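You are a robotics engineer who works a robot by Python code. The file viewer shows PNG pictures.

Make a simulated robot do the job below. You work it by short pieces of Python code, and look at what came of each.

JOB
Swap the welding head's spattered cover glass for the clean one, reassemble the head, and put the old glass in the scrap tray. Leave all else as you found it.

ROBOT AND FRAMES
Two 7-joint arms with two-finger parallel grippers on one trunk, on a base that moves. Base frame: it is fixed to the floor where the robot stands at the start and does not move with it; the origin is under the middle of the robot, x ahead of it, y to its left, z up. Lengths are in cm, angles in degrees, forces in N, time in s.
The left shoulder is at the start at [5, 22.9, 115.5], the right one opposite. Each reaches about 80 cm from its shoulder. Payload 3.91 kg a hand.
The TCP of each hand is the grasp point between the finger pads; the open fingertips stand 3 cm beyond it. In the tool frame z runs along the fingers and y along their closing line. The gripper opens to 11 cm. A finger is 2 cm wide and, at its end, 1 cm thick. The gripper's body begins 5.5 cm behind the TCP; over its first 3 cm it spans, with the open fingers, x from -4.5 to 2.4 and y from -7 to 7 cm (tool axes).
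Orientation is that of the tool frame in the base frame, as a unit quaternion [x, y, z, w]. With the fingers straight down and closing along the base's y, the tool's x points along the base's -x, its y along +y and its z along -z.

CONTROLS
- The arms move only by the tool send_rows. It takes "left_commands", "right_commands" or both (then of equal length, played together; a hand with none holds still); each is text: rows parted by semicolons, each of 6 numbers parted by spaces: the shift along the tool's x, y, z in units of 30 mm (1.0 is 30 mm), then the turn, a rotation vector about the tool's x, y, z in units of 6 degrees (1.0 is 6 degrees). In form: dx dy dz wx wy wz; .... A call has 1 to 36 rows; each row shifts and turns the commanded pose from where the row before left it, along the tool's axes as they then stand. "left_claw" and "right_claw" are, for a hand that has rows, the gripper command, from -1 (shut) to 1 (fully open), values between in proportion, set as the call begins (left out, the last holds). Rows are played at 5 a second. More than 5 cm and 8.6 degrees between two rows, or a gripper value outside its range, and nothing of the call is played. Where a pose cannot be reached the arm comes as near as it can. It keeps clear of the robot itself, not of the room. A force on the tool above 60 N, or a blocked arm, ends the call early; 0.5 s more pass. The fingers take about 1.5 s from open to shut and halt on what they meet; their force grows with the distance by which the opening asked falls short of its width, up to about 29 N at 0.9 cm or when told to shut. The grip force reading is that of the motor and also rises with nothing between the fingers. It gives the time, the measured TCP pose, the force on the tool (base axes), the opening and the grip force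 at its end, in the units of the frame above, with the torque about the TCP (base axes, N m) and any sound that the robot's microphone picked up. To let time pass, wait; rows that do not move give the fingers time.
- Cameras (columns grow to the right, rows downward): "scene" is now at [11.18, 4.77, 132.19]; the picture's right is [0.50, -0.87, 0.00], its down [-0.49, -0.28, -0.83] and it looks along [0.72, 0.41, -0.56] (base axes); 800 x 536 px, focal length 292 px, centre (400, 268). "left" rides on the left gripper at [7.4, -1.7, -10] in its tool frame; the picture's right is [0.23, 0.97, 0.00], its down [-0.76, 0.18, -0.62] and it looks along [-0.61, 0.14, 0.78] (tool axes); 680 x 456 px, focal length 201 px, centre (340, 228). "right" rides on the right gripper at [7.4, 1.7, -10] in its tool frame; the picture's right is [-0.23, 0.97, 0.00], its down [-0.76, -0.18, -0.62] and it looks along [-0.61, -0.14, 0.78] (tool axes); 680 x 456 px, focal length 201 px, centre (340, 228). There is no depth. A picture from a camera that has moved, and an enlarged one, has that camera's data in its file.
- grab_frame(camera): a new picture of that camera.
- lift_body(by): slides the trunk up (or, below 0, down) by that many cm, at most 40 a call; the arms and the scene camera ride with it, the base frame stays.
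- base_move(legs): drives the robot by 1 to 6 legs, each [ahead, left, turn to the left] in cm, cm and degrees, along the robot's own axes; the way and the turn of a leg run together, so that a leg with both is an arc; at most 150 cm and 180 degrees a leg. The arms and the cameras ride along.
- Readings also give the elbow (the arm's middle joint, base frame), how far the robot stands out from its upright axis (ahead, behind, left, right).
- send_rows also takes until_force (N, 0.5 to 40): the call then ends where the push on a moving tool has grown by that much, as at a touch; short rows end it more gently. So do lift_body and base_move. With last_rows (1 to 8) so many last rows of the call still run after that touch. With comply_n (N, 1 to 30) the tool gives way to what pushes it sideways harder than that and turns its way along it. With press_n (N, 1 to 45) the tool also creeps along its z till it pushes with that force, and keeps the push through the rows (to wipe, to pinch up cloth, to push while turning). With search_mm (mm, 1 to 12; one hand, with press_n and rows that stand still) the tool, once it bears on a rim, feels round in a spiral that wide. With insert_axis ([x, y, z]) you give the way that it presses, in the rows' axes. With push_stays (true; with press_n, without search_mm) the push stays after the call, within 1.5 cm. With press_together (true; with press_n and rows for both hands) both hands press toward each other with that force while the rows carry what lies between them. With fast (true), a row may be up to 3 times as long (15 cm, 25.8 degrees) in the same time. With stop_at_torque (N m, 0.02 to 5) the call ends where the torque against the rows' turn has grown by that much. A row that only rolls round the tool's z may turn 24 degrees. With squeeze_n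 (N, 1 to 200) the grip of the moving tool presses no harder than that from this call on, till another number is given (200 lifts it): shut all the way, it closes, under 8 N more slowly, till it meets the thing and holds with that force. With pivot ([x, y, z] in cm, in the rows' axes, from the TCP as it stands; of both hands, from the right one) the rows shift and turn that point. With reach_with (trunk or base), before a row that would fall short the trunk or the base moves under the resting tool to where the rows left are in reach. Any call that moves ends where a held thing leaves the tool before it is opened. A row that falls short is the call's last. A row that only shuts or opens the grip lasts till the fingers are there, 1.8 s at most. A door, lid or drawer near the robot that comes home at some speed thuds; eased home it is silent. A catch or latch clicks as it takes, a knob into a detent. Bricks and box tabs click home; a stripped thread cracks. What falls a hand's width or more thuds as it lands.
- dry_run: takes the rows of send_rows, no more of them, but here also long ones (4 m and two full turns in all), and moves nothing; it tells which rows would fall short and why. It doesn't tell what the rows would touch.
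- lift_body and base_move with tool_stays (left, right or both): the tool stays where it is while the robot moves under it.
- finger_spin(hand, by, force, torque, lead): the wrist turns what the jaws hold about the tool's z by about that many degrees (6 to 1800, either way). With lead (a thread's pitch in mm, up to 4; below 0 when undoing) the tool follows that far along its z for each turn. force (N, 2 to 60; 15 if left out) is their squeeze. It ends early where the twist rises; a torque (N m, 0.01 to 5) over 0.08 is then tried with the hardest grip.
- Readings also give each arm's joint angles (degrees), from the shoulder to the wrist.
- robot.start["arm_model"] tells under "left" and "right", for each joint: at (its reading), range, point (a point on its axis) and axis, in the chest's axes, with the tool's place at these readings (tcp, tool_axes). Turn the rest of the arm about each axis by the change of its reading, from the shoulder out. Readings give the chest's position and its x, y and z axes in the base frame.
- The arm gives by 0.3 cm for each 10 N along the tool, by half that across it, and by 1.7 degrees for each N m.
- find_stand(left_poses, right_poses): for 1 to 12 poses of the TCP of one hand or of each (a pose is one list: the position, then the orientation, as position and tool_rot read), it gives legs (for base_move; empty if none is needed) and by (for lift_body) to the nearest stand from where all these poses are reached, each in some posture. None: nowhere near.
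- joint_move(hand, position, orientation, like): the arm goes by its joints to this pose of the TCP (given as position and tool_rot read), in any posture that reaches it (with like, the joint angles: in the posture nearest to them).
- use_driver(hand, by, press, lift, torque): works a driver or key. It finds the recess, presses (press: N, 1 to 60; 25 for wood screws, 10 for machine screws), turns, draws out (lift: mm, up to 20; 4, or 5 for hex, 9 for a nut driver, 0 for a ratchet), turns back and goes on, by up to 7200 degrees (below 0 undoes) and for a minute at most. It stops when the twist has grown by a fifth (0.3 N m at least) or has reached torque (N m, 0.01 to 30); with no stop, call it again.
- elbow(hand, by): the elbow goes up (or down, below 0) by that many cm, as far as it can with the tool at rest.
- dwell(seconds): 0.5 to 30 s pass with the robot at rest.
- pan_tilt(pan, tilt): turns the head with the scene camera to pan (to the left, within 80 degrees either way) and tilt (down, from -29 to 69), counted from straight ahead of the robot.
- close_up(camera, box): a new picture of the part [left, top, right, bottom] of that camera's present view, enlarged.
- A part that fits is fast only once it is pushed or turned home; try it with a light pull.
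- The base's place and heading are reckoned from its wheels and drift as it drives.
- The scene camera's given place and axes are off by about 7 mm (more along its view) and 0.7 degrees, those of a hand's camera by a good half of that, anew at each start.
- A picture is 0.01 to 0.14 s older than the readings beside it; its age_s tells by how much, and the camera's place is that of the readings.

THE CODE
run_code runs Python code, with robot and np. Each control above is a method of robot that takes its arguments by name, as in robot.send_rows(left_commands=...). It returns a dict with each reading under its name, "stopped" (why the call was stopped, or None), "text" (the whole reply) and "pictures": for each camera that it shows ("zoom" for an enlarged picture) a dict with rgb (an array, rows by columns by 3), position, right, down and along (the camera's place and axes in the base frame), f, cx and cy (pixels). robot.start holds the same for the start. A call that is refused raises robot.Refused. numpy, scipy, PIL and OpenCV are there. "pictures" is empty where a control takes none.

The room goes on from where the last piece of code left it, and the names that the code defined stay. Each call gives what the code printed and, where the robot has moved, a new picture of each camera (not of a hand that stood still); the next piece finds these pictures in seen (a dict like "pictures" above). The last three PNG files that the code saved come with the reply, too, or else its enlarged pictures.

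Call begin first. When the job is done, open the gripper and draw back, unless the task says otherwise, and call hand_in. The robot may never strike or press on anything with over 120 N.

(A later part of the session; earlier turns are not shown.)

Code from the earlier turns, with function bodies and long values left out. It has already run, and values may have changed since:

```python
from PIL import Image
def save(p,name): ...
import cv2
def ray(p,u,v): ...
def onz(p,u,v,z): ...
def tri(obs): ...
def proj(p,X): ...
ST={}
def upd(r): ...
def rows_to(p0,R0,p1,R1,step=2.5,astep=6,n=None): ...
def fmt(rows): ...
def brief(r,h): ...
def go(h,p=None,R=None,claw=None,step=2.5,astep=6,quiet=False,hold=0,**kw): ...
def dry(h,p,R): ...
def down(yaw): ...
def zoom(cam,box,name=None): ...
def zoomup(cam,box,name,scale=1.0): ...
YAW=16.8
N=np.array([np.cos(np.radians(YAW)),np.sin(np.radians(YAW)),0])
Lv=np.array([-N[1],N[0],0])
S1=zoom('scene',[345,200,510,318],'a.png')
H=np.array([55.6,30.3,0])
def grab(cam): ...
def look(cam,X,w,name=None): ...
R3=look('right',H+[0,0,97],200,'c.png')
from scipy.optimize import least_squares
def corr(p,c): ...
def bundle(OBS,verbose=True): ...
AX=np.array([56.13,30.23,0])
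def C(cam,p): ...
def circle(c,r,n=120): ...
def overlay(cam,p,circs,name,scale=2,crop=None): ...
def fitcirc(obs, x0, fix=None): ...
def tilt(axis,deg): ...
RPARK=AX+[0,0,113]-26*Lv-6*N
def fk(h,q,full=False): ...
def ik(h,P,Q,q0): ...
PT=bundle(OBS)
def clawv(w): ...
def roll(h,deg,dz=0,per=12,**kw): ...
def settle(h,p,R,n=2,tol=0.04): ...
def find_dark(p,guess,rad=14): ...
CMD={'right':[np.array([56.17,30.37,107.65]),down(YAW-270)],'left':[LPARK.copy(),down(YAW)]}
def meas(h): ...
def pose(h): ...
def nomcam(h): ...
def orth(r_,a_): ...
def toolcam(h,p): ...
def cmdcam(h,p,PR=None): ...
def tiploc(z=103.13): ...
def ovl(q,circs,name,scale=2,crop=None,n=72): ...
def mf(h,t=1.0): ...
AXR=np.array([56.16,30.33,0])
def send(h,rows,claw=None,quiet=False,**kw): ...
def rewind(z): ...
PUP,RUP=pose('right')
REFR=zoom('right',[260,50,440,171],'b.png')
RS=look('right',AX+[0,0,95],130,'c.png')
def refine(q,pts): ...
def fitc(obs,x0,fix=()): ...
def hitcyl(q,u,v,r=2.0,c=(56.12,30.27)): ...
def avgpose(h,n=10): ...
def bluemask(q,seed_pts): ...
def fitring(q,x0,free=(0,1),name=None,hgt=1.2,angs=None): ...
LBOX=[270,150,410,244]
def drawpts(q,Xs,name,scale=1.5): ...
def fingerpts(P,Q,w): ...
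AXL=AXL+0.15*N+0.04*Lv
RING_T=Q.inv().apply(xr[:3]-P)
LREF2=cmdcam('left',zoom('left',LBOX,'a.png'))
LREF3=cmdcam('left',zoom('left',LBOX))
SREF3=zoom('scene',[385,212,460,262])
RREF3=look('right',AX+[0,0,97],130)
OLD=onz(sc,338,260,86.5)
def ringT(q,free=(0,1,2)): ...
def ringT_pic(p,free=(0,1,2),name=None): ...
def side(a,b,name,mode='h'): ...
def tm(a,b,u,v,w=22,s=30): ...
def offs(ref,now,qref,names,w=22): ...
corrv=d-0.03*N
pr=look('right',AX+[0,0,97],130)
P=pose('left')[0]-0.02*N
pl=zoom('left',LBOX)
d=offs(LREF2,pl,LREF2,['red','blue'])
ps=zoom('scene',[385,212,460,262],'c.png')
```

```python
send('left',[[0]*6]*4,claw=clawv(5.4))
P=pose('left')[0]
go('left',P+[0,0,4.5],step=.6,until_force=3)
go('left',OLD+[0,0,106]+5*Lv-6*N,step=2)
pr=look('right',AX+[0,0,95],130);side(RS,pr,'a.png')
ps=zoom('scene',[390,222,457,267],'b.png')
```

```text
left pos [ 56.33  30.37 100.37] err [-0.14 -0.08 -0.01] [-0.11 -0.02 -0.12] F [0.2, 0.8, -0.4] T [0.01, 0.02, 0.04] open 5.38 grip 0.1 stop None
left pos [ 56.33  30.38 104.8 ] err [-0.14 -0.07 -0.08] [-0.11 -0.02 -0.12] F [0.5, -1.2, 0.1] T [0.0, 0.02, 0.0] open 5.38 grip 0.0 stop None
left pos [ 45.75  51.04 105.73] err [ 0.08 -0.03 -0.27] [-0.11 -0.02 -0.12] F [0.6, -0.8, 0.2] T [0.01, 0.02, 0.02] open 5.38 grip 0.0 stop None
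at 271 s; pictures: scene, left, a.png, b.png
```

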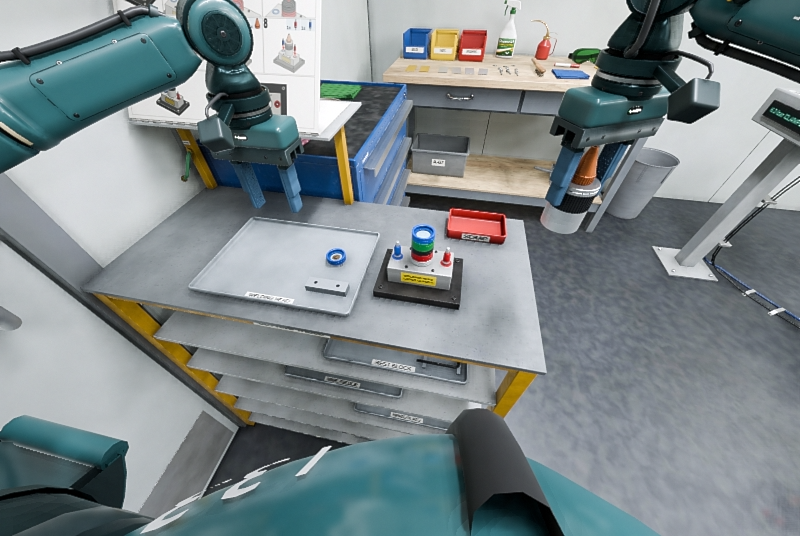

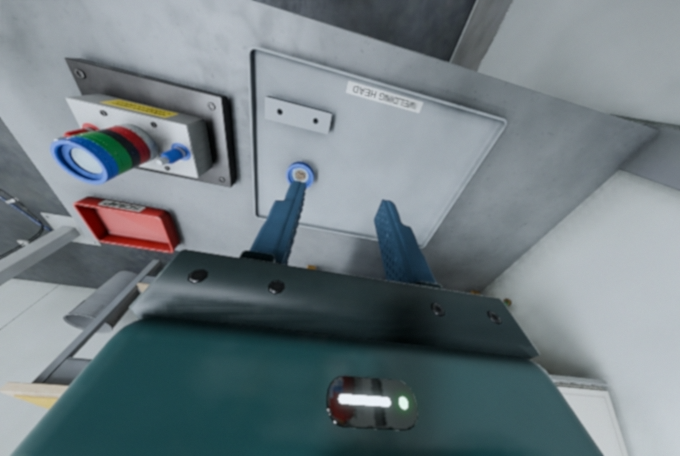

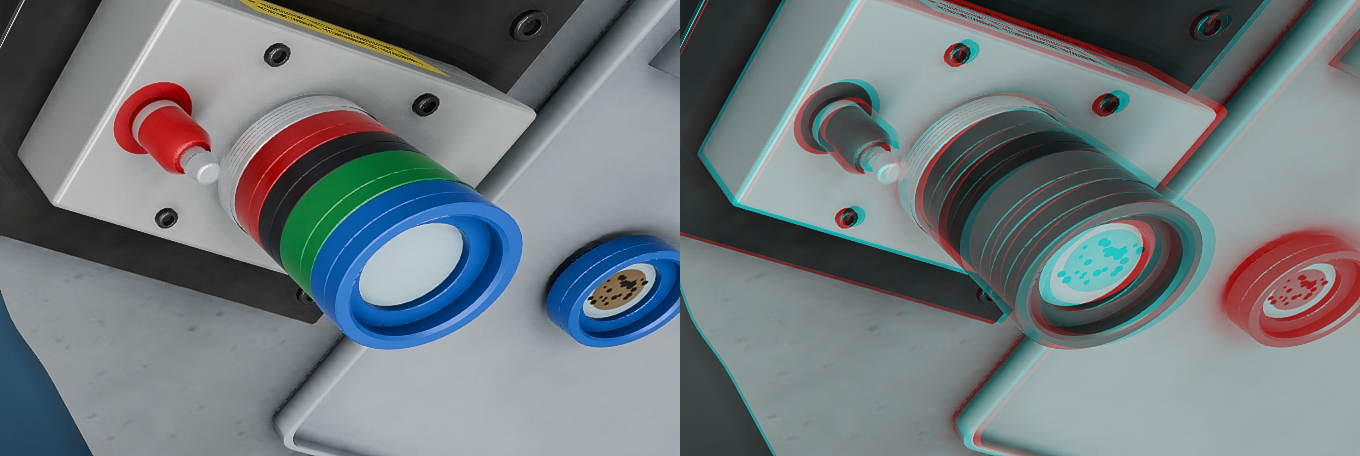

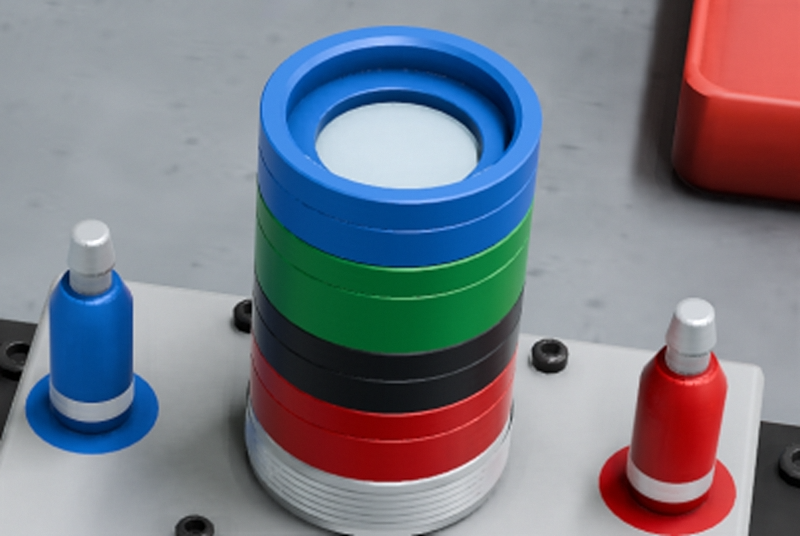

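```python
go('right',PUP+[0,0,1],RUP,step=1.5,quiet=True)
go('right',PUP,RUP,step=.5,hold=2)
qREF=cmdcam('right',REFR,(PUP,RUP))
FE={'red':(150,316),'blue':(435,408),'sFR':(247,231),'sFL':(392,279),'bFR':(139,89),'bFL':(521,226),'bBR':(101,381)}
def pnp_t(q,uvs):
    # translation of the camera (base axes) that makes the known points fall on uvs
    def res(t):
        qq=dict(q);qq['position']=q['position']+t;return np.concatenate([proj(qq,PT[n])-uv for n,uv in uvs.items()])
    s=least_squares(res,np.zeros(3));return s.x,round(float(np.abs(s.fun).max()),1)
t0,e0=pnp_t(qREF,FE);print('ref',t0,e0)
pr=zoom('right',[260,50,440,171])
now={n:np.array(uv)+tm(REFR,pr,*uv,w=16)[0] for n,uv in FE.items()};print({n:now[n]-FE[n] for n in FE})
t1,e1=pnp_t(qREF,now);print('now',t1,e1,'diff',t1-t0)
print('barrel in hand',tm(REFR,pr,290,400,w=30,s=8))
side(REFR,pr,'a.png')
```

```text
right pos [ 56.34  30.57 109.14] err [ 0.18  0.24 -0.17] [-0.05  0.11 -0.13] F [0.2, 0.7, -2.1] T [-0.01, -0.03, 0.03] open 5.17 grip 28.6 stop None
ref [ 0.02 -0.01  0.04] 3.5
{'red': array([-0.42, -3.8 ]), 'blue': array([-0.12, -3.35]), 'sFR': array([-0.36, -3.63]), 'sFL': array([-0.2 , -3.35]), 'bFR': array([-0.61, -3.64]), 'bFL': array([-0.19, -3.24]), 'bBR': array([-0.48, -2.53])}
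now [0.09 0.05 0.07] 3.6 diff [0.07 0.06 0.04]
barrel in hand (array([-0.  ,  0.01]), 1.0)
at 276 s; pictures: scene, right, a.png
```

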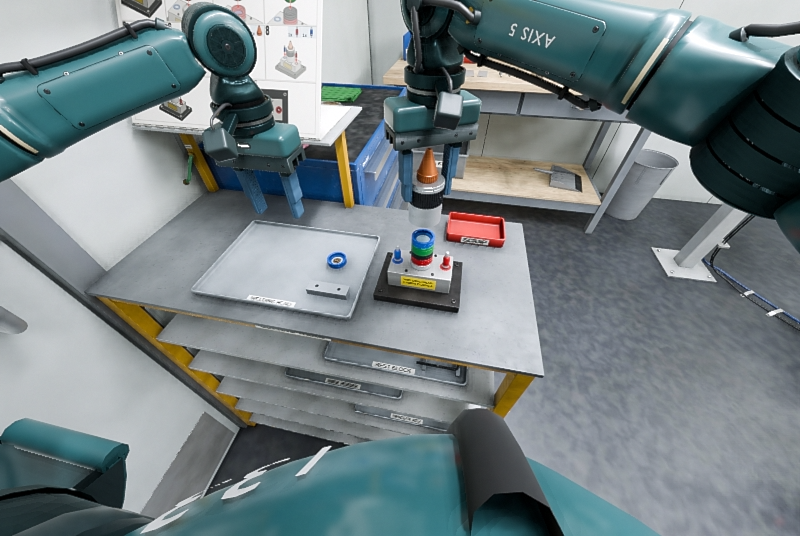

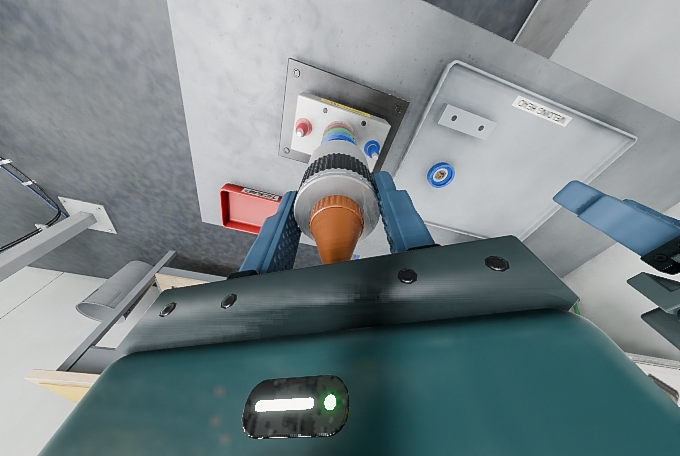

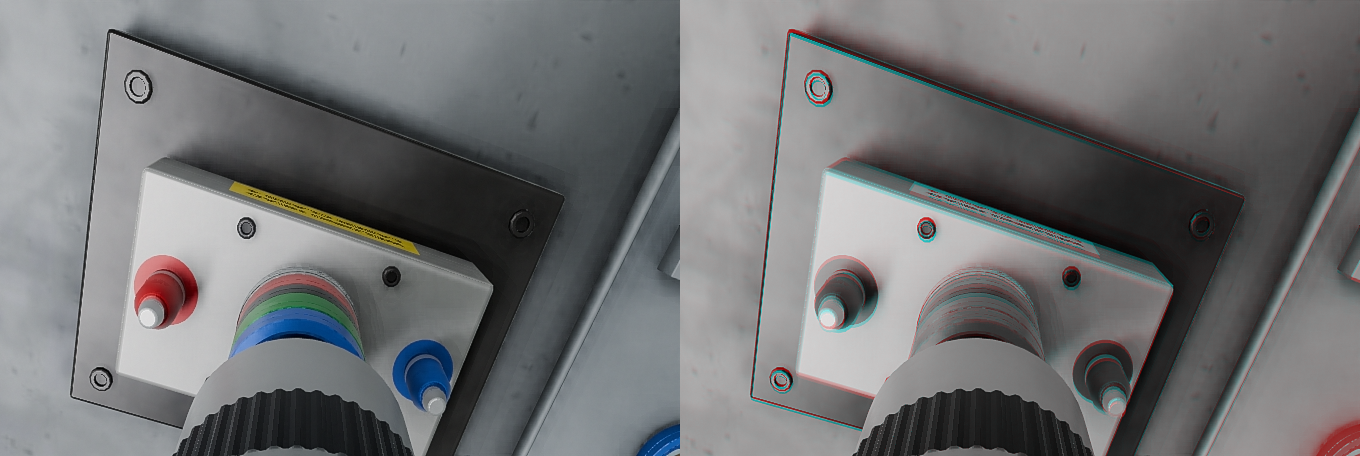

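```python
AXB=PUP*[1,1,0]-[0.07,0.06,0]
go('right',AXB+[0,0,106.3],RUP,step=.4,until_force=2.5)
ps=zoom('scene',[385,195,470,252],'a.png');pl=look('left',AX+[0,0,98.5],120,'b.png');pr=zoom('right',[260,70,440,191],'c.png')
```

```text
right pos [ 56.16  30.38 106.18] err [ 0.07  0.11 -0.12] [-0.05  0.11 -0.13] F [0.4, 0.7, -2.6] T [0.0, 0.0, -0.03] open 5.17 grip 29.3 stop None
at 278 s; pictures: scene, right, a.png, b.png, c.png
```

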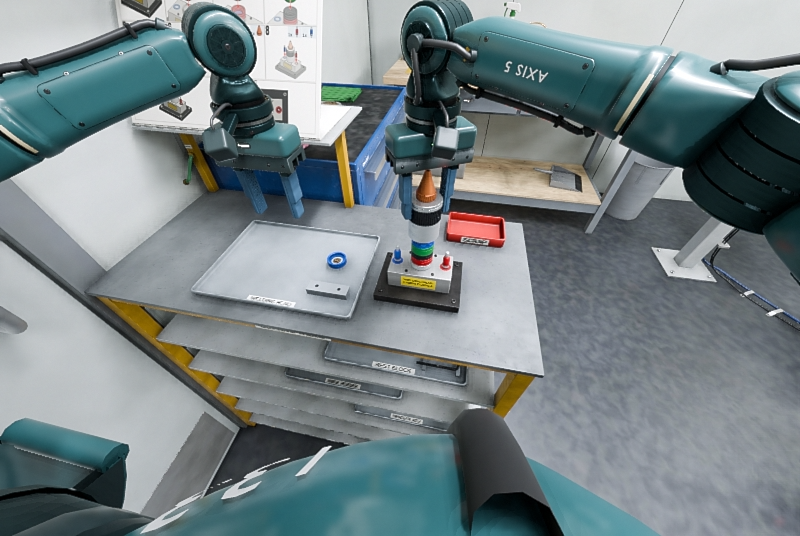

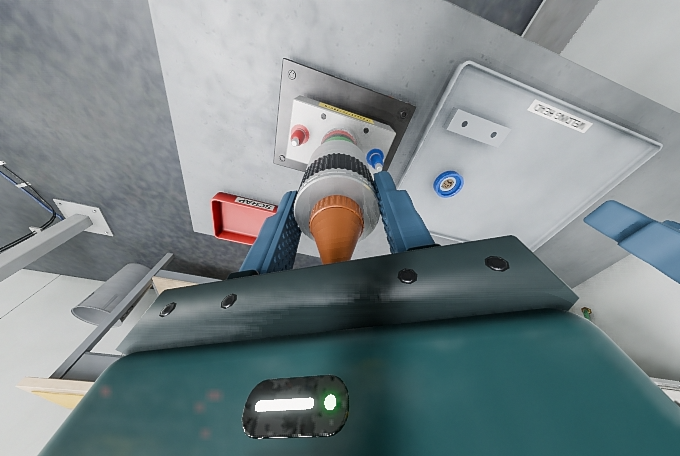

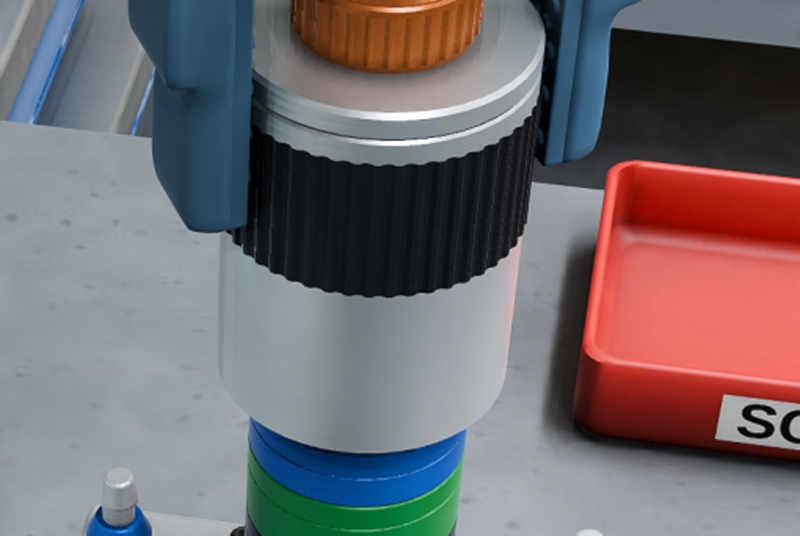

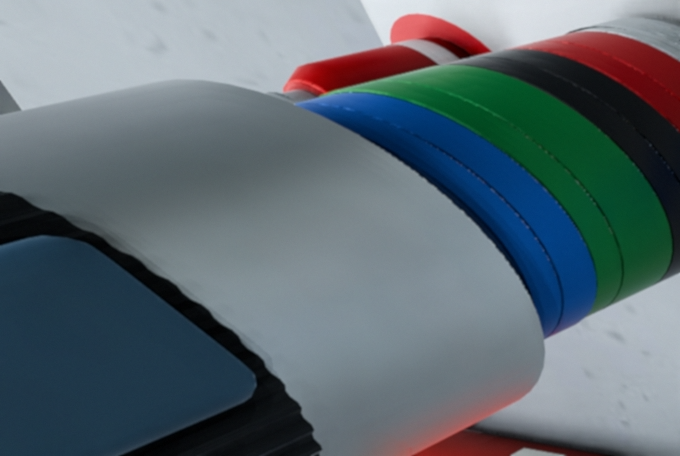

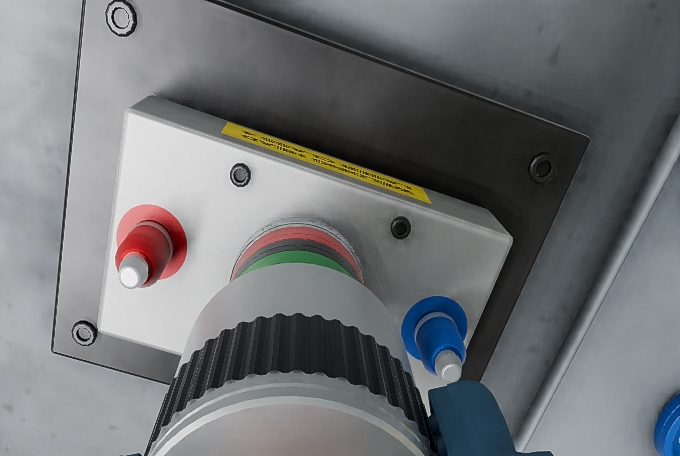

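```python
q=cmdcam('right',pr,(PUP*[1,1,0]+[0,0,106.3],RUP))
print(pnp_t(q,dict(red=(129,276),blue=(451,372),sFR=(240,174),sFL=(400,227),bFR=(121,17),bFL=(542,167),bBR=(84,333))),t0)
for z,st in((105.0,.12),(103,.25),(101.2,.25),(100.2,.12)):
    r=go('right',AXB+[0,0,z],RUP,step=st,until_force=3);print(z,mf('right',.6))
    if r['stopped']: break
ps=zoom('scene',[360,200,490,287],'a.png')
```

```text
(array([-0.02, -0.03, -0.09]), 1.6) [ 0.02 -0.01  0.04]
right pos [ 56.2   30.37 104.85] err [ 0.11  0.1  -0.15] [-0.05  0.11 -0.13] F [-0.4, 0.1, -2.4] T [-0.01, 0.0, -0.02] open 5.17 grip 28.7 stop None
105.0 [ 0.03 -0.07 -2.3 ]
right pos [ 56.24  30.4  102.85] err [ 0.15  0.13 -0.15] [-0.05  0.11 -0.13] F [0.2, -0.5, -2.6] T [-0.01, 0.03, -0.01] open 5.17 grip 28.7 stop None
103 [ 0.18  0.15 -2.59]
right pos [ 56.26  30.41 101.09] err [ 0.17  0.14 -0.11] [-0.05  0.11 -0.13] F [-0.5, 0.6, -1.7] T [0.03, 0.03, 0.0] open 5.17 grip 28.7 stop None
101.2 [-0.68 -0.15 -2.12]
right pos [ 56.19  30.24 100.12] err [ 0.1  -0.03 -0.08] [-0.05  0.11 -0.13] F [0.1, 0.0, -2.8] T [-0.03, 0.01, 0.01] open 5.17 grip 28.6 stop None
100.2 [-0.35 -0.32 -2.24]
at 289 s; pictures: scene, right, a.png
```

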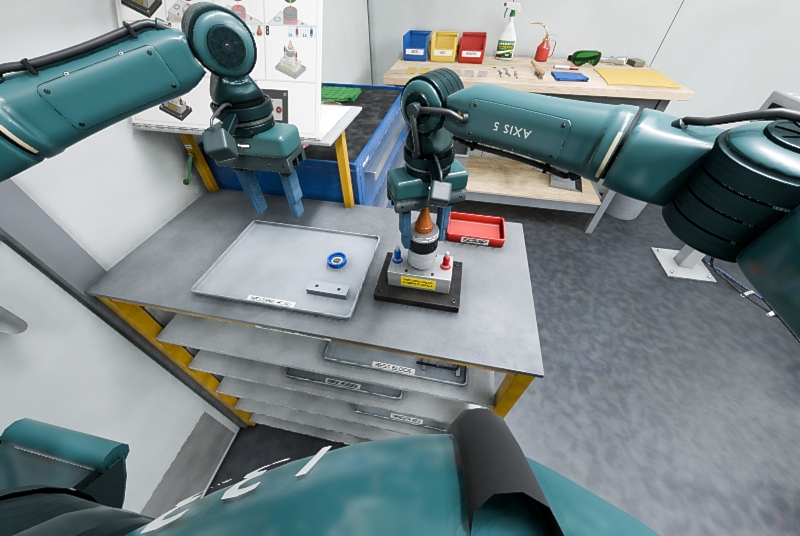

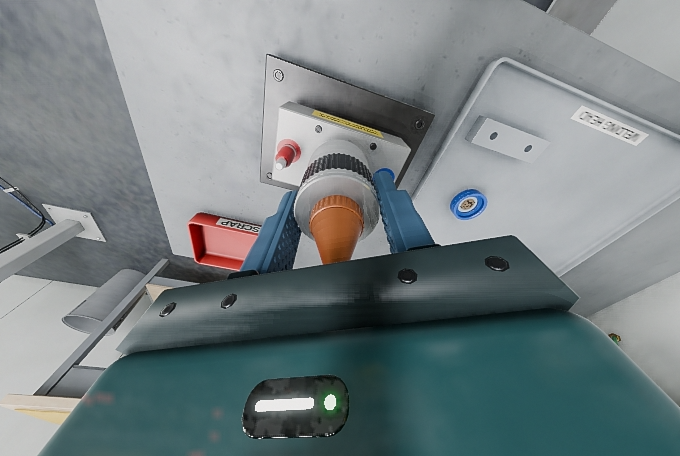

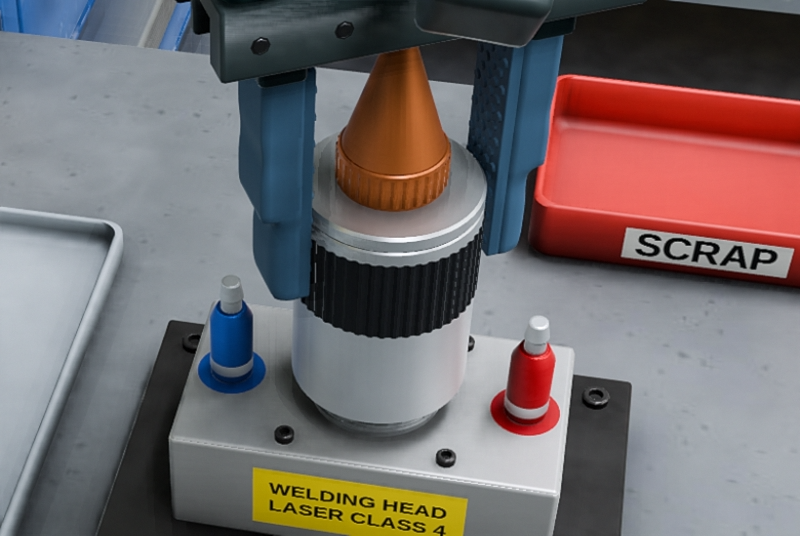

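```python
r=go('right',AXB+[0,0,99.2],RUP,step=.06,until_force=4);print(pose('right')[0],mf('right',.6))
tt=0
def turn_in(total,stepdeg=50,Ft=2.0,tq=0.25):
    global tt
    F=mf('right',.5)
    for i in range(int(total/stepdeg)):
        dz=np.clip(0.15*stepdeg/360+0.015*(Ft-F[2]),-0.05,0.09)
        r=roll('right',stepdeg,dz=dz,per=8,quiet=True,stop_at_torque=tq)
        if r['stopped']: print('stopped after',tt,r['text']);return False
        tt+=stepdeg;F=mf('right',.5);print(tt,'z',round(pose('right')[0][2],3),meas('right')[0],F,ST['right_wrist_torque'])
        if np.abs(F).max()>12: return False
    return True
turn_in(300)
ps=zoom('scene',[360,200,490,287],'a.png')
```

```text
right pos [56.23 30.28 99.62] err [0.14 0.01 0.  ] [-0.09  0.21 -0.13] F [0.1, 1.2, -1.8] T [-0.04, 0.03, -0.03] open 5.17 grip 29.1 stop stopped in row 11 (right hand): the force on the tool changed by as much as was asked; the commanded pose now lies on the row's line, as far along as the tool got
[56.09 30.27 99.62] [-0.06  0.2  -2.68]
50 z 99.528 [56.23 30.29 99.6 ] [-0.52  0.06 -0.07] [0.01, 0.02, -0.01]
100 z 99.476 [56.23 30.31 99.58] [-0.36  0.5  -0.12] [0.02, -0.02, 0.0]
150 z 99.423 [56.16 30.23 99.62] [ 1.02 -0.2   2.91] [-0.06, -0.01, 0.04]
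200 z 99.416 [56.17 30.22 99.6 ] [0.3  0.54 0.1 ] [-0.01, -0.03, -0.05]
250 z 99.367 [56.17 30.21 99.58] [0.02 0.63 2.16] [-0.03, 0.03, 0.05]
300 z 99.348 [56.18 30.41 99.5 ] [0.38 0.47 2.63] [-0.02, 0.02, -0.05]
at 306 s; pictures: scene, right, a.png
```

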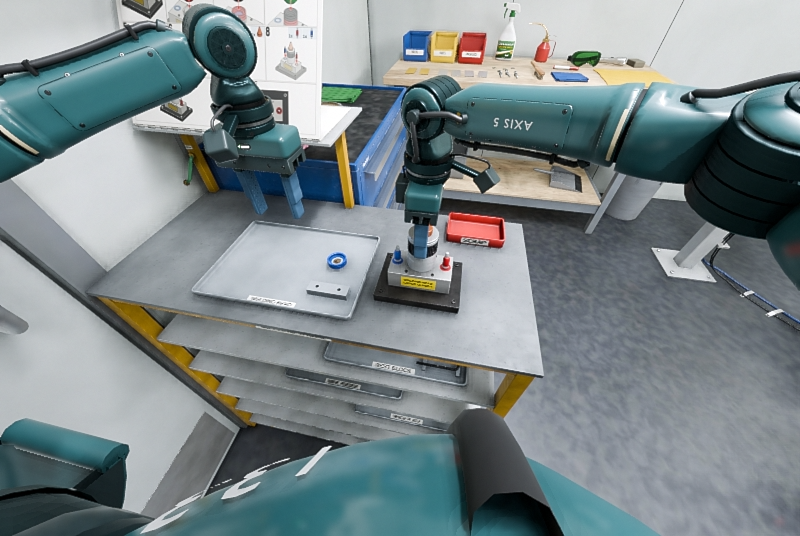

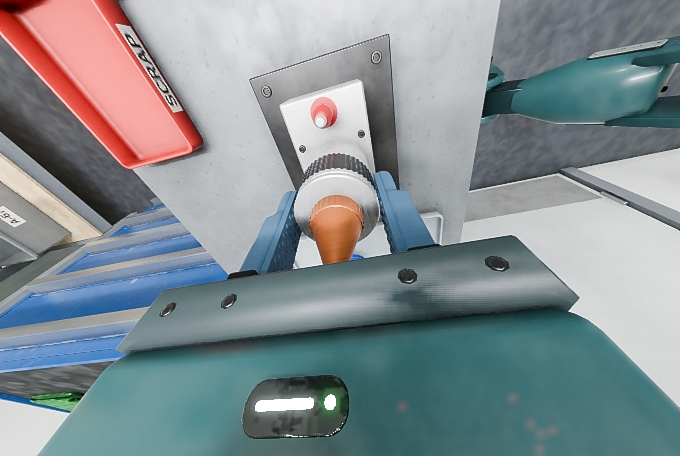

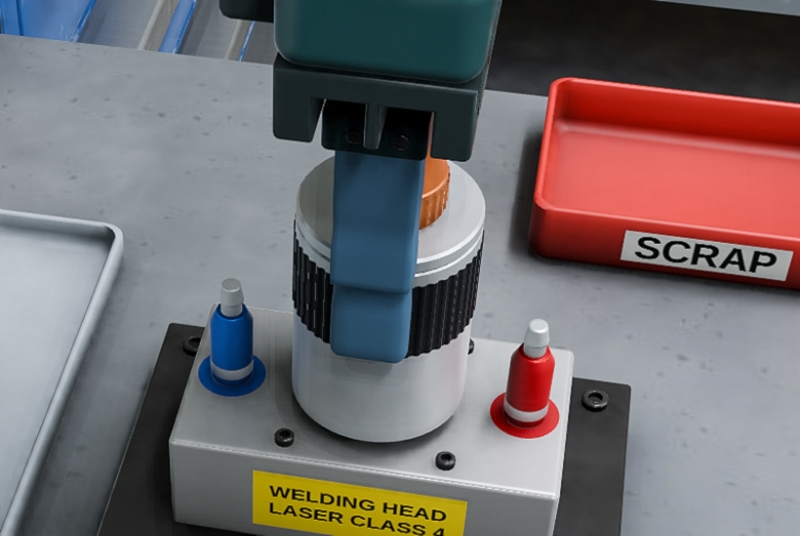

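```python
def rewind_in(z):
    send('right',[[0]*6]*4,claw=clawv(6.2),quiet=True)
    p,R=pose('right');yaw=(np.degrees((R*down(YAW).inv()).as_rotvec()[2])+300)%360-300
    roll('right',yaw-30,per=15,quiet=True)
    dz=z-meas('right')[0][2]
    go('right',pose('right')[0]+[0,0,dz],quiet=True,hold=1)
    send('right',[[0]*6]*6,claw=-1);print(mf('right'))
rewind_in(99.4)
turn_in(300)
ps=zoom('scene',[360,200,490,287],'a.png')
```

```text
right pos [56.18 30.4  99.67] err [0.09 0.13 0.23] [0.   0.   0.12] F [0.8, 0.4, -0.1] T [0.03, 0.02, 0.0] open 5.13 grip 28.9 stop None
[ 0.03 -0.17  0.17]
350 z 99.383 [56.18 30.4  99.65] [0.39 0.34 0.39] [0.0, -0.02, 0.02]
400 z 99.338 [56.18 30.41 99.63] [ 0.12 -0.35  2.82] [-0.01, 0.02, 0.04]
450 z 99.33 [56.13 30.4  99.49] [ 0.11 -0.41  2.38] [-0.03, 0.0, 0.04]
500 z 99.315 [56.14 30.4  99.47] [0.32 0.53 2.9 ] [0.0, 0.03, 0.06]
550 z 99.307 [56.14 30.39 99.45] [0.21 0.02 2.26] [-0.02, 0.02, 0.0]
600 z 99.29 [56.17 30.25 99.43] [-0.21  0.16  0.03] [-0.02, -0.03, -0.05]
at 329 s; pictures: scene, a.png
```

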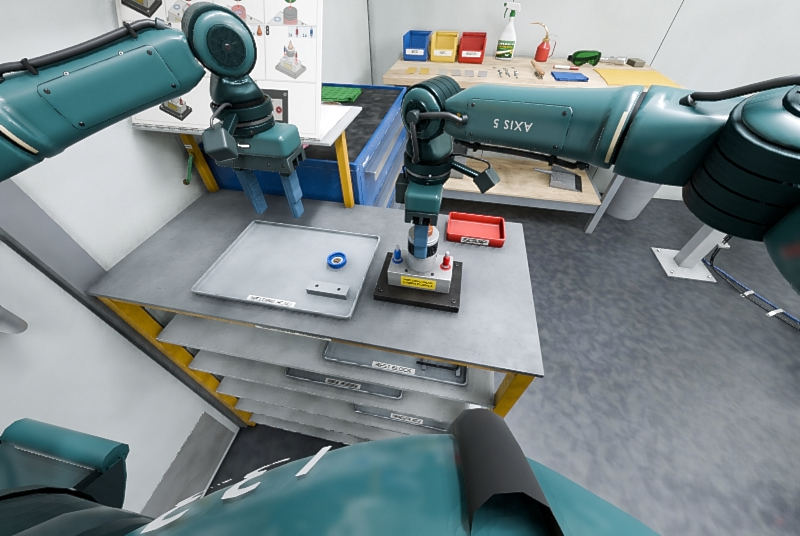

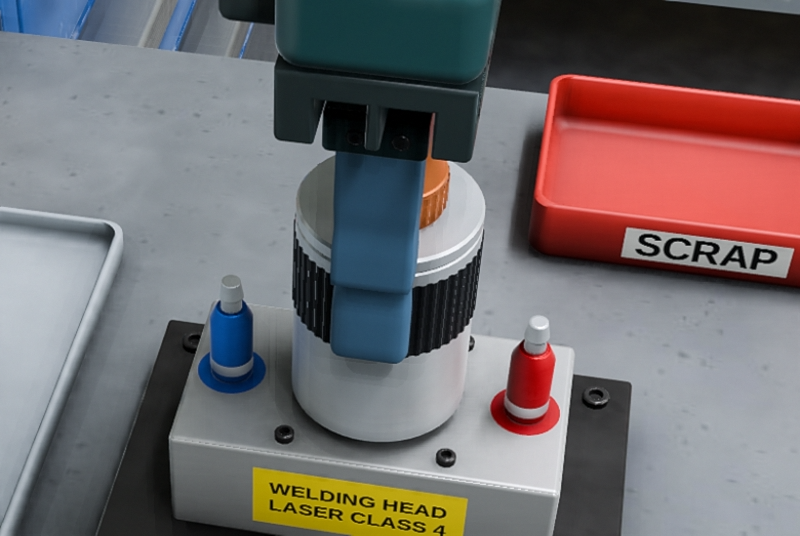

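```python
def rewind_in(z):
    send('right',[[0]*6]*4,claw=clawv(6.2),quiet=True)
    p,R=pose('right');yaw=(np.degrees((R*down(YAW).inv()).as_rotvec()[2])+300)%360-300
    roll('right',yaw-30,per=15,quiet=True)
    send('right',[[0,0,0.2/3,0,0,0],[0]*6],quiet=True)
    CMD['right'][0][2]=meas('right')[0][2]
    go('right',pose('right')[0]*[1,1,0]+[0,0,z],quiet=True,hold=1)
    send('right',[[0]*6]*6,claw=-1);print(mf('right'))
rewind_in(99.1)
ok=turn_in(300,stepdeg=30,tq=0.2)
ps=zoom('scene',[360,200,490,287],'a.png')
```

```text
right pos [56.19 30.32 99.13] err [0.1  0.05 0.03] [0.06 0.15 0.23] F [0.2, -0.5, -0.4] T [-0.01, -0.01, 0.05] open 5.15 grip 28.8 stop None
[-0.02  0.03  0.04]
630 z 99.055 [56.19 30.31 99.11] [0.01 0.01 0.14] [0.02, 0.04, -0.03]
660 z 99.015 [56.19 30.31 99.1 ] [ 0.18 -0.01 -0.32] [0.04, 0.01, -0.01]
690 z 98.967 [56.19 30.31 99.09] [ 0.63 -0.01  2.76] [-0.03, 0.02, -0.02]
720 z 98.966 [56.18 30.31 99.08] [0.39 0.48 3.16] [-0.02, 0.0, 0.06]
750 z 98.971 [56.18 30.31 99.06] [ 0.52 -0.2  -0.04] [0.01, -0.02, -0.01]
780 z 98.928 [56.16 30.29 99.09] [0.49 0.03 2.63] [-0.01, 0.06, -0.03]
810 z 98.925 [56.16 30.29 99.08] [ 0.58 -0.26  2.8 ] [-0.02, 0.03, 0.05]
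840 z 98.925 [56.16 30.3  99.07] [0.53 0.28 0.33] [0.03, 0.03, -0.02]
870 z 98.887 [56.16 30.3  99.05] [0.24 0.14 2.22] [0.02, 0.01, 0.07]
900 z 98.878 [56.16 30.3  99.04] [0.2  0.43 3.  ] [0.01, 0.05, 0.03]
at 356 s; pictures: scene, right, a.png
```

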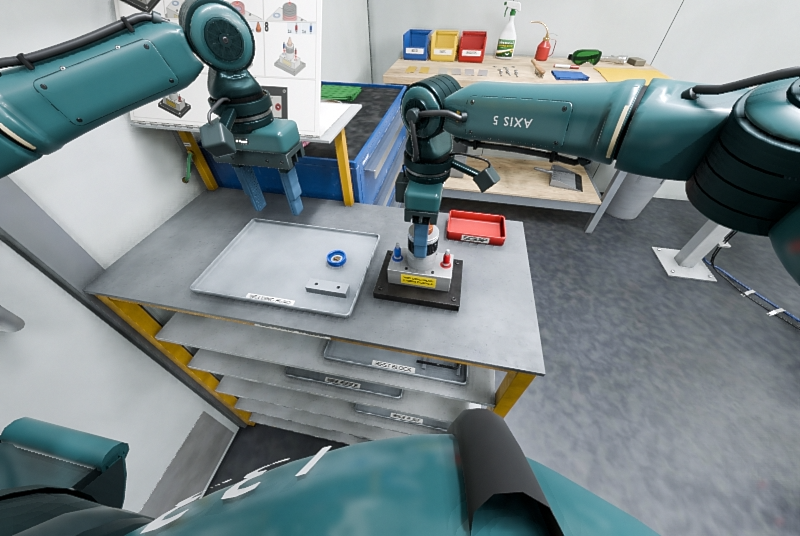

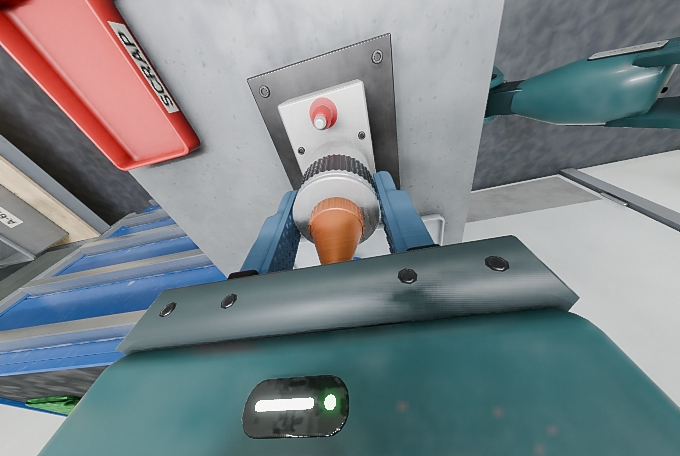

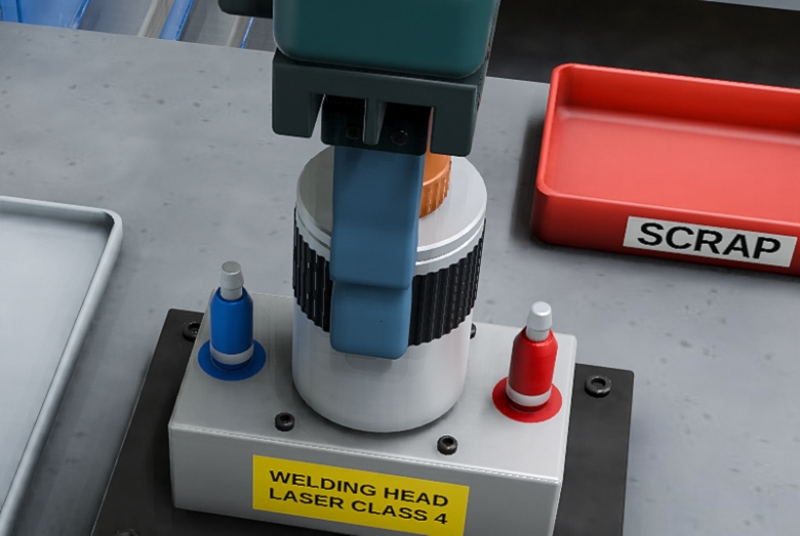

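```python
rewind_in(98.95)
for i in range(30):
    r=roll('right',10,dz=0.005,per=5,quiet=True,stop_at_torque=0.3);tt+=10
    F=mf('right',.5);T=ST['right_wrist_torque'][2];print(tt,F,T,r['stopped'])
    if r['stopped'] or T>0.13: break
ps=zoom('scene',[360,200,490,287],'a.png')
```

```text
right pos [56.18 30.4  98.76] err [ 0.09  0.13 -0.19] [ 0.    0.   -0.03] F [-1.3, -0.2, -0.1] T [-0.01, 0.02, -0.02] open 5.18 grip 28.9 stop None
[ 0.28 -0.2   0.02]
910 [ 0.64 -0.14  0.22] -0.01 None
920 [-2.24 -2.15  0.35] 0.04 None
930 [-0.56  0.09  0.23] 0.02 None
940 [-0.65 -0.41 -0.16] 0.03 None
950 [-3.1  -2.25 -2.11] 0.04 None
960 [-2.71 -2.21 -0.36] 0.01 None
970 [-3.12 -2.19 -0.13] 0.05 None
980 [-2.8  -1.93 -2.19] 0.06 None
990 [-2.37 -1.76 -1.87] 0.06 None
1000 [-0.68 -0.21 -2.86] 0.05 None
1010 [-1.39 -0.97 -3.14] 0.01 None
1020 [-1.35 -0.57 -3.09] 0.0 None
1030 [-0.49 -0.78 -0.55] 0.02 None
1040 [-0.96 -0.57 -2.86] 0.03 None
1050 [-1.31 -0.64 -3.19] 0.0 None
1060 [-1.11 -0.73 -3.44] 0.13 None
1070 [-1.08 -0.24 -3.18] 0.26 None
at 387 s; pictures: scene, right, a.png
```

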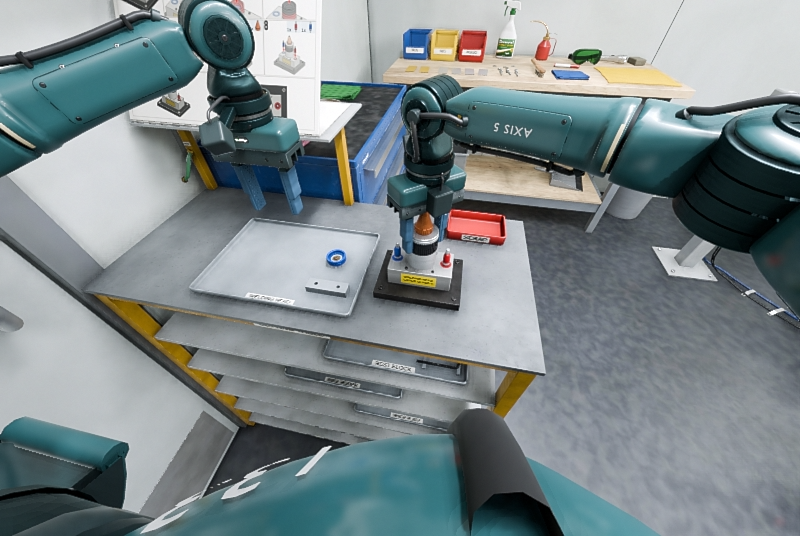

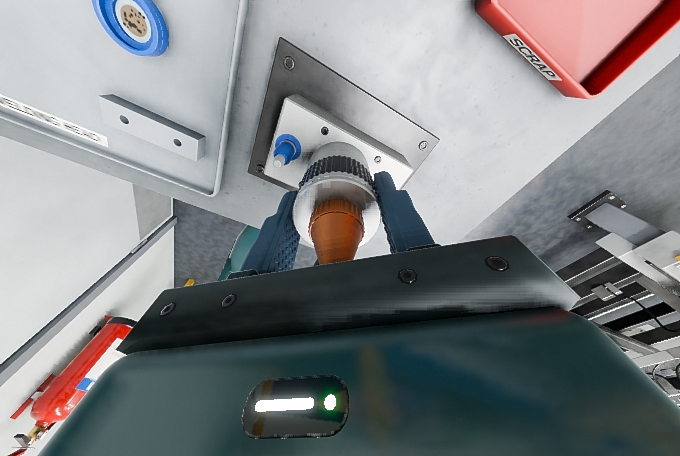

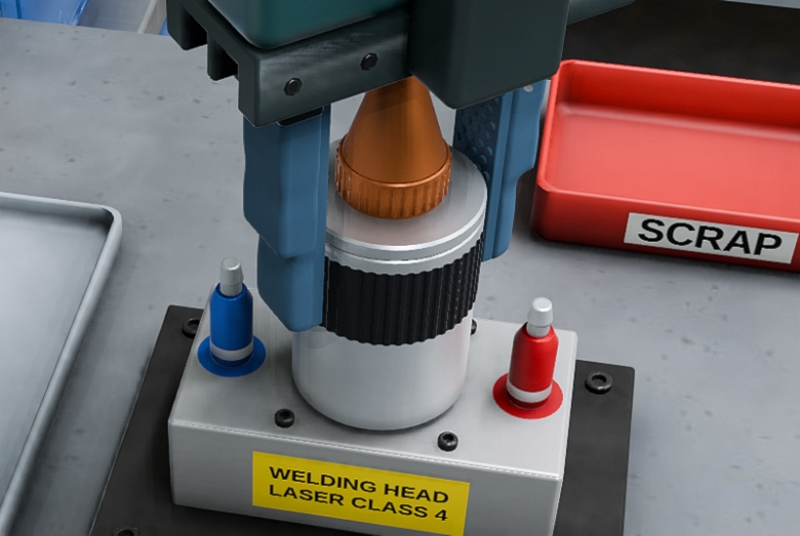

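```python
for i in range(14):
    r=roll('right',2,dz=0.001,per=2,quiet=True);tt+=2
    Ts=[]
    for k in range(2): F=mf('right',.5);Ts.append(ST['right_wrist_torque'][2])
    T=np.mean(Ts);print(tt,F,round(T,3),np.degrees((meas('right')[1]*pose('right')[1].inv()).as_rotvec())[2].round(2),r['stopped'])
    if r['stopped'] or T>0.56: break
pz=zoom('right',[250,140,430,261],'a.png')
```

```text
1072 [-0.59 -0.82 -2.79] 0.345 0.89 None
1074 [-0.76 -0.74 -2.89] 0.36 1.05 None
1076 [-0.41 -0.56 -3.22] 0.385 0.79 None
1078 [-1.1  -1.08 -2.69] 0.385 1.0 None
1080 [-1.03 -0.13 -3.28] 0.385 1.1 None
1082 [-0.41  0.09 -3.55] 0.435 1.0 None
1084 [ 1.79  1.97 -2.43] 0.42 0.89 None
1086 [ 2.64  1.28 -2.14] 0.435 1.29 None
1088 [-0.36 -0.9  -2.44] 0.345 0.72 None
1090 [0.   0.31 0.06] 0.3 0.54 None
1092 [ 0.01 -0.04 -0.13] 0.375 0.84 None
1094 [-0.17 -0.44 -0.37] 0.8 1.75 None
at 405 s; pictures: scene, right, a.png
```

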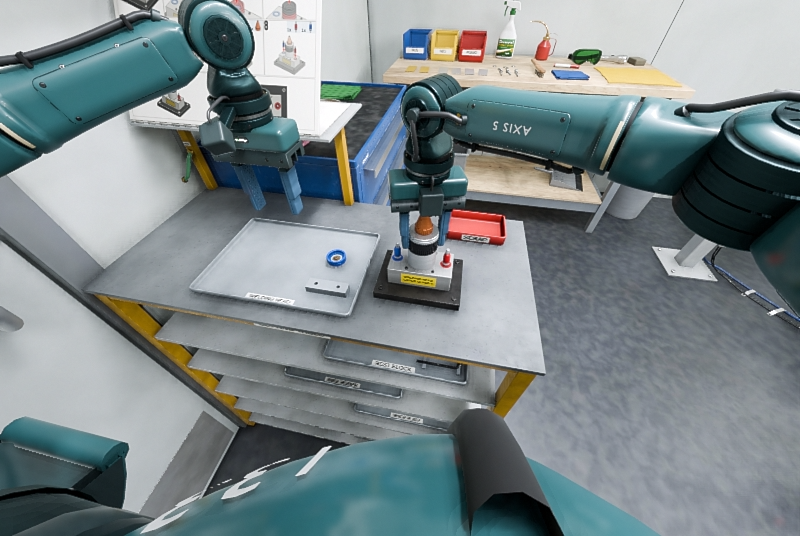

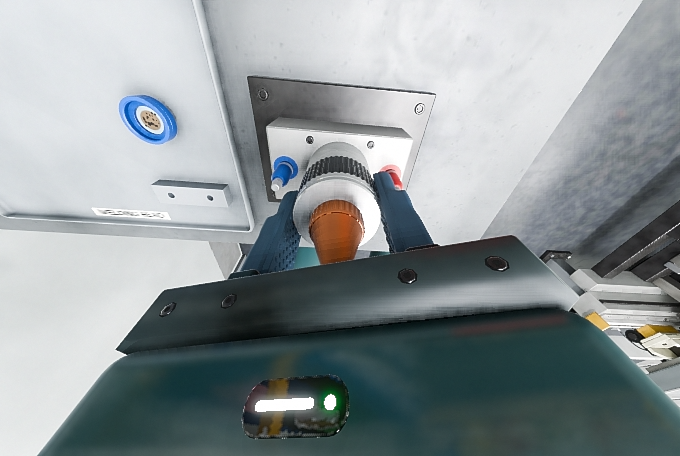

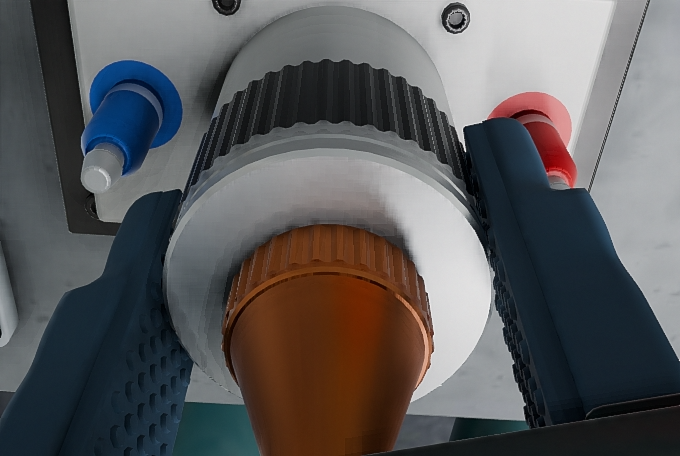

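```python
send('right',[[0]*6]*5,claw=clawv(6.2))
P,Q=pose('right')
go('right',P+[0,0,11],step=.8,until_force=4)
go('right',AXR+[0,0,112],down(YAW-175),quiet=True,claw=1)
Rn=look('right',H+[0,0,97],200,'b.png')
go('right',AXR+[0,0,113],down(YAW),astep=8,quiet=True)
go('right',RPARK,down(YAW))
Sn=zoom('scene',[345,200,510,318]);side(S1,Sn,'a.png')
```

```text
right pos [56.23 30.39 99.03] err [0.14 0.12 0.18] [-0.1   0.33  0.19] F [0.4, 0.3, -0.2] T [-0.02, 0.0, 0.0] open 6.2 grip 0.1 stop None
right pos [ 56.19  30.28 109.99] err [0.1  0.01 0.14] [-0.1   0.33  0.19] F [-0.1, -0.9, 0.5] T [-0.02, -0.05, -0.05] open 6.2 grip 0.0 stop None
right pos [ 58.02   3.72 113.12] err [0.12 0.11 0.12] [0.23 0.03 0.11] F [0.0, 0.2, 0.2] T [0.0, 0.02, 0.03] open 11.02 grip 0.0 stop None
at 420 s; pictures: scene, right, b.png, a.png
```

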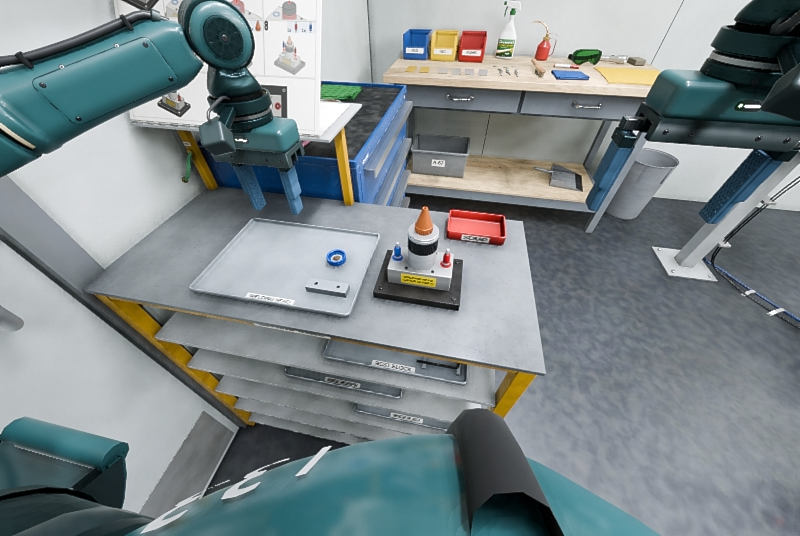

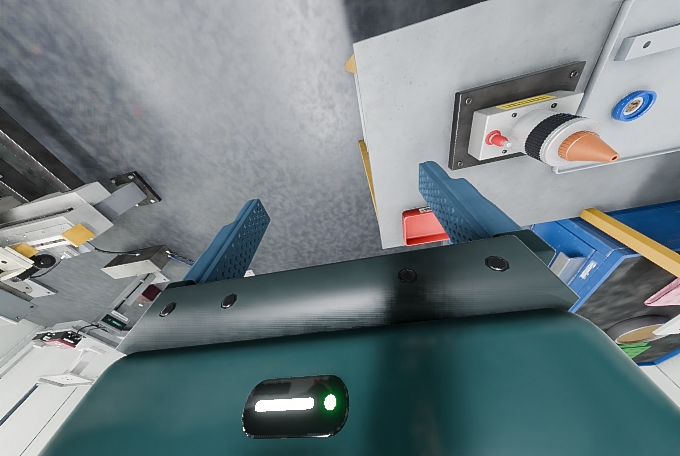

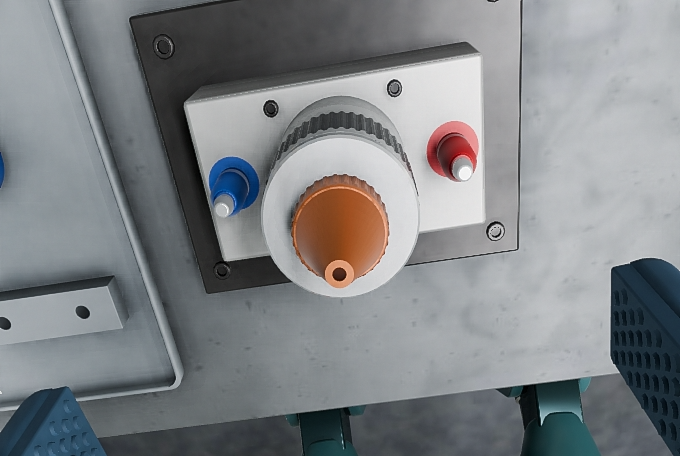

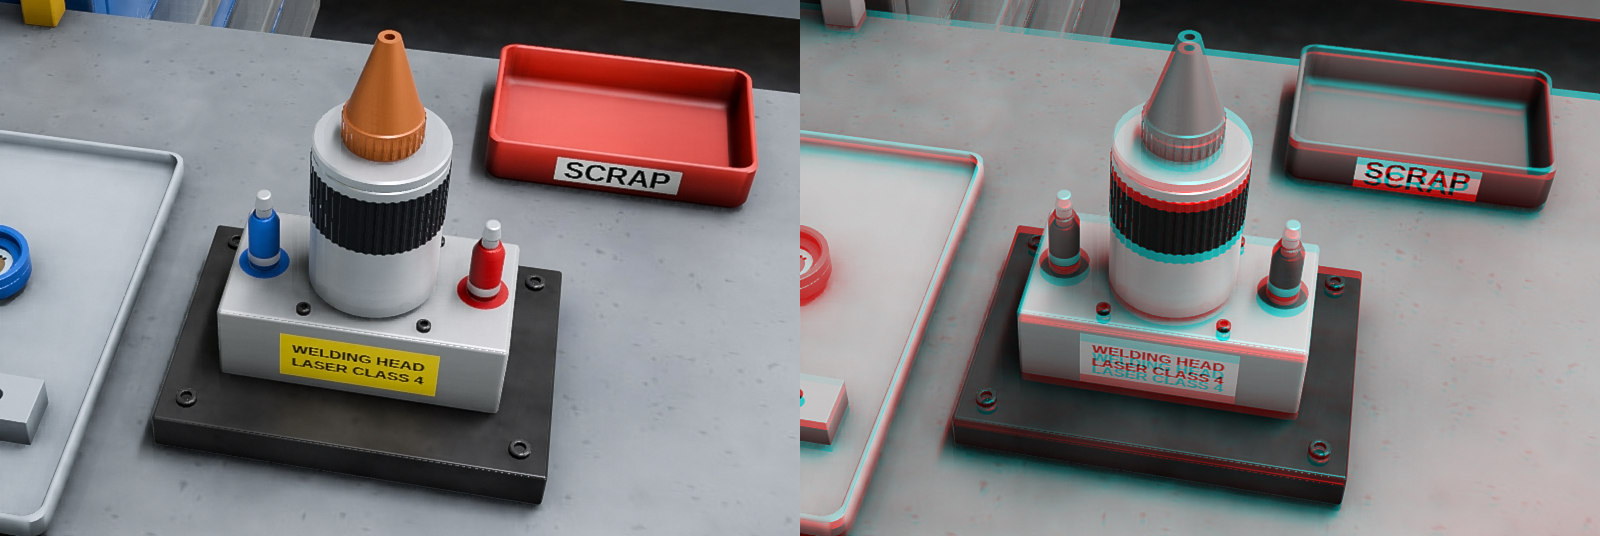

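```python
now={n:np.array(uv)+tm(S1,Sn,*uv,w=12,s=16)[0] for n,uv in dict(red=(491,233),blue=(264,203),bFR=(518,455),bFL=(187,404),bBR=(534,289),sFR=(423,333),sFL=(303,316),tip=(389,47)).items()}
tipuv=now.pop('tip');q=C('scene',Sn);t,e=pnp_t(q,now);q['position']=q['position']+t
o,d=ray(q,*tipuv);k=((PT['tip']-o)[:2]@d[:2])/(d[:2]@d[:2]);print('tip now',o+k*d,'was',PT['tip'],t,e)
cs=[tri([(C('scene',S1),*a),(C('right',R3),*b)]) for a,b in(((489,146),(345,346)),((754,177),(174,382)))];print(cs)
zr=np.mean([c[0][2] for c in cs]);cor=[onz(C('scene',S1),*a,zr) for a in((503,53),(749,80),(754,177),(489,146))];SC=np.mean(cor,0);print(np.array(cor),SC)
go('left',OLD+[0,0,96],down(YAW),step=1.5,claw=clawv(5.6),quiet=True)
q=cmdcam('left',zoom('left',[260,105,420,212]));x,e=fitring(q,[OLD[0],OLD[1],87.85]);print(x,e)
Ox=(x[:3]-down(YAW).apply(RING_T))*[1,1,0]
go('left',Ox+[0,0,91.5],step=1,until_force=3)
go('left',Ox+[0,0,90.15],step=.3,until_force=3)
p=zoom('left',LBOX,'a.png');print(ringT_pic(p))
```

```text
tip now [ 56.12  30.26 103.08] was [ 56.11  30.28 103.11] [ 0.06 -0.   -0.06] 0.5
[(array([70.17, 30.58, 88.6 ]), [0.15, 0.15]), (array([75.16, 18.52, 87.77]), [0.11, 0.11])]
[[78.72 33.06 88.19]
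 [82.6  20.72 88.19]
 [74.79 18.45 88.19]
 [70.88 30.69 88.19]] [76.75 25.73 88.19]
[52.72 48.11 87.85  2.  ] 0.87
left pos [52.73 48.14 91.41] err [-0.07 -0.13 -0.09] [-0.11 -0.02 -0.12] F [-1.3, 0.2, 0.1] T [0.03, 0.04, -0.03] open 5.57 grip 0.1 stop None
left pos [52.64 48.18 90.14] err [-0.16 -0.09 -0.01] [-0.11 -0.02 -0.12] F [-0.8, 0.1, 0.3] T [-0.02, 0.01, 0.0] open 5.57 grip 0.1 stop None
(array([ 0.14, -0.26,  2.15]), 0.6)
at 426 s; pictures: scene, left, a.png
```

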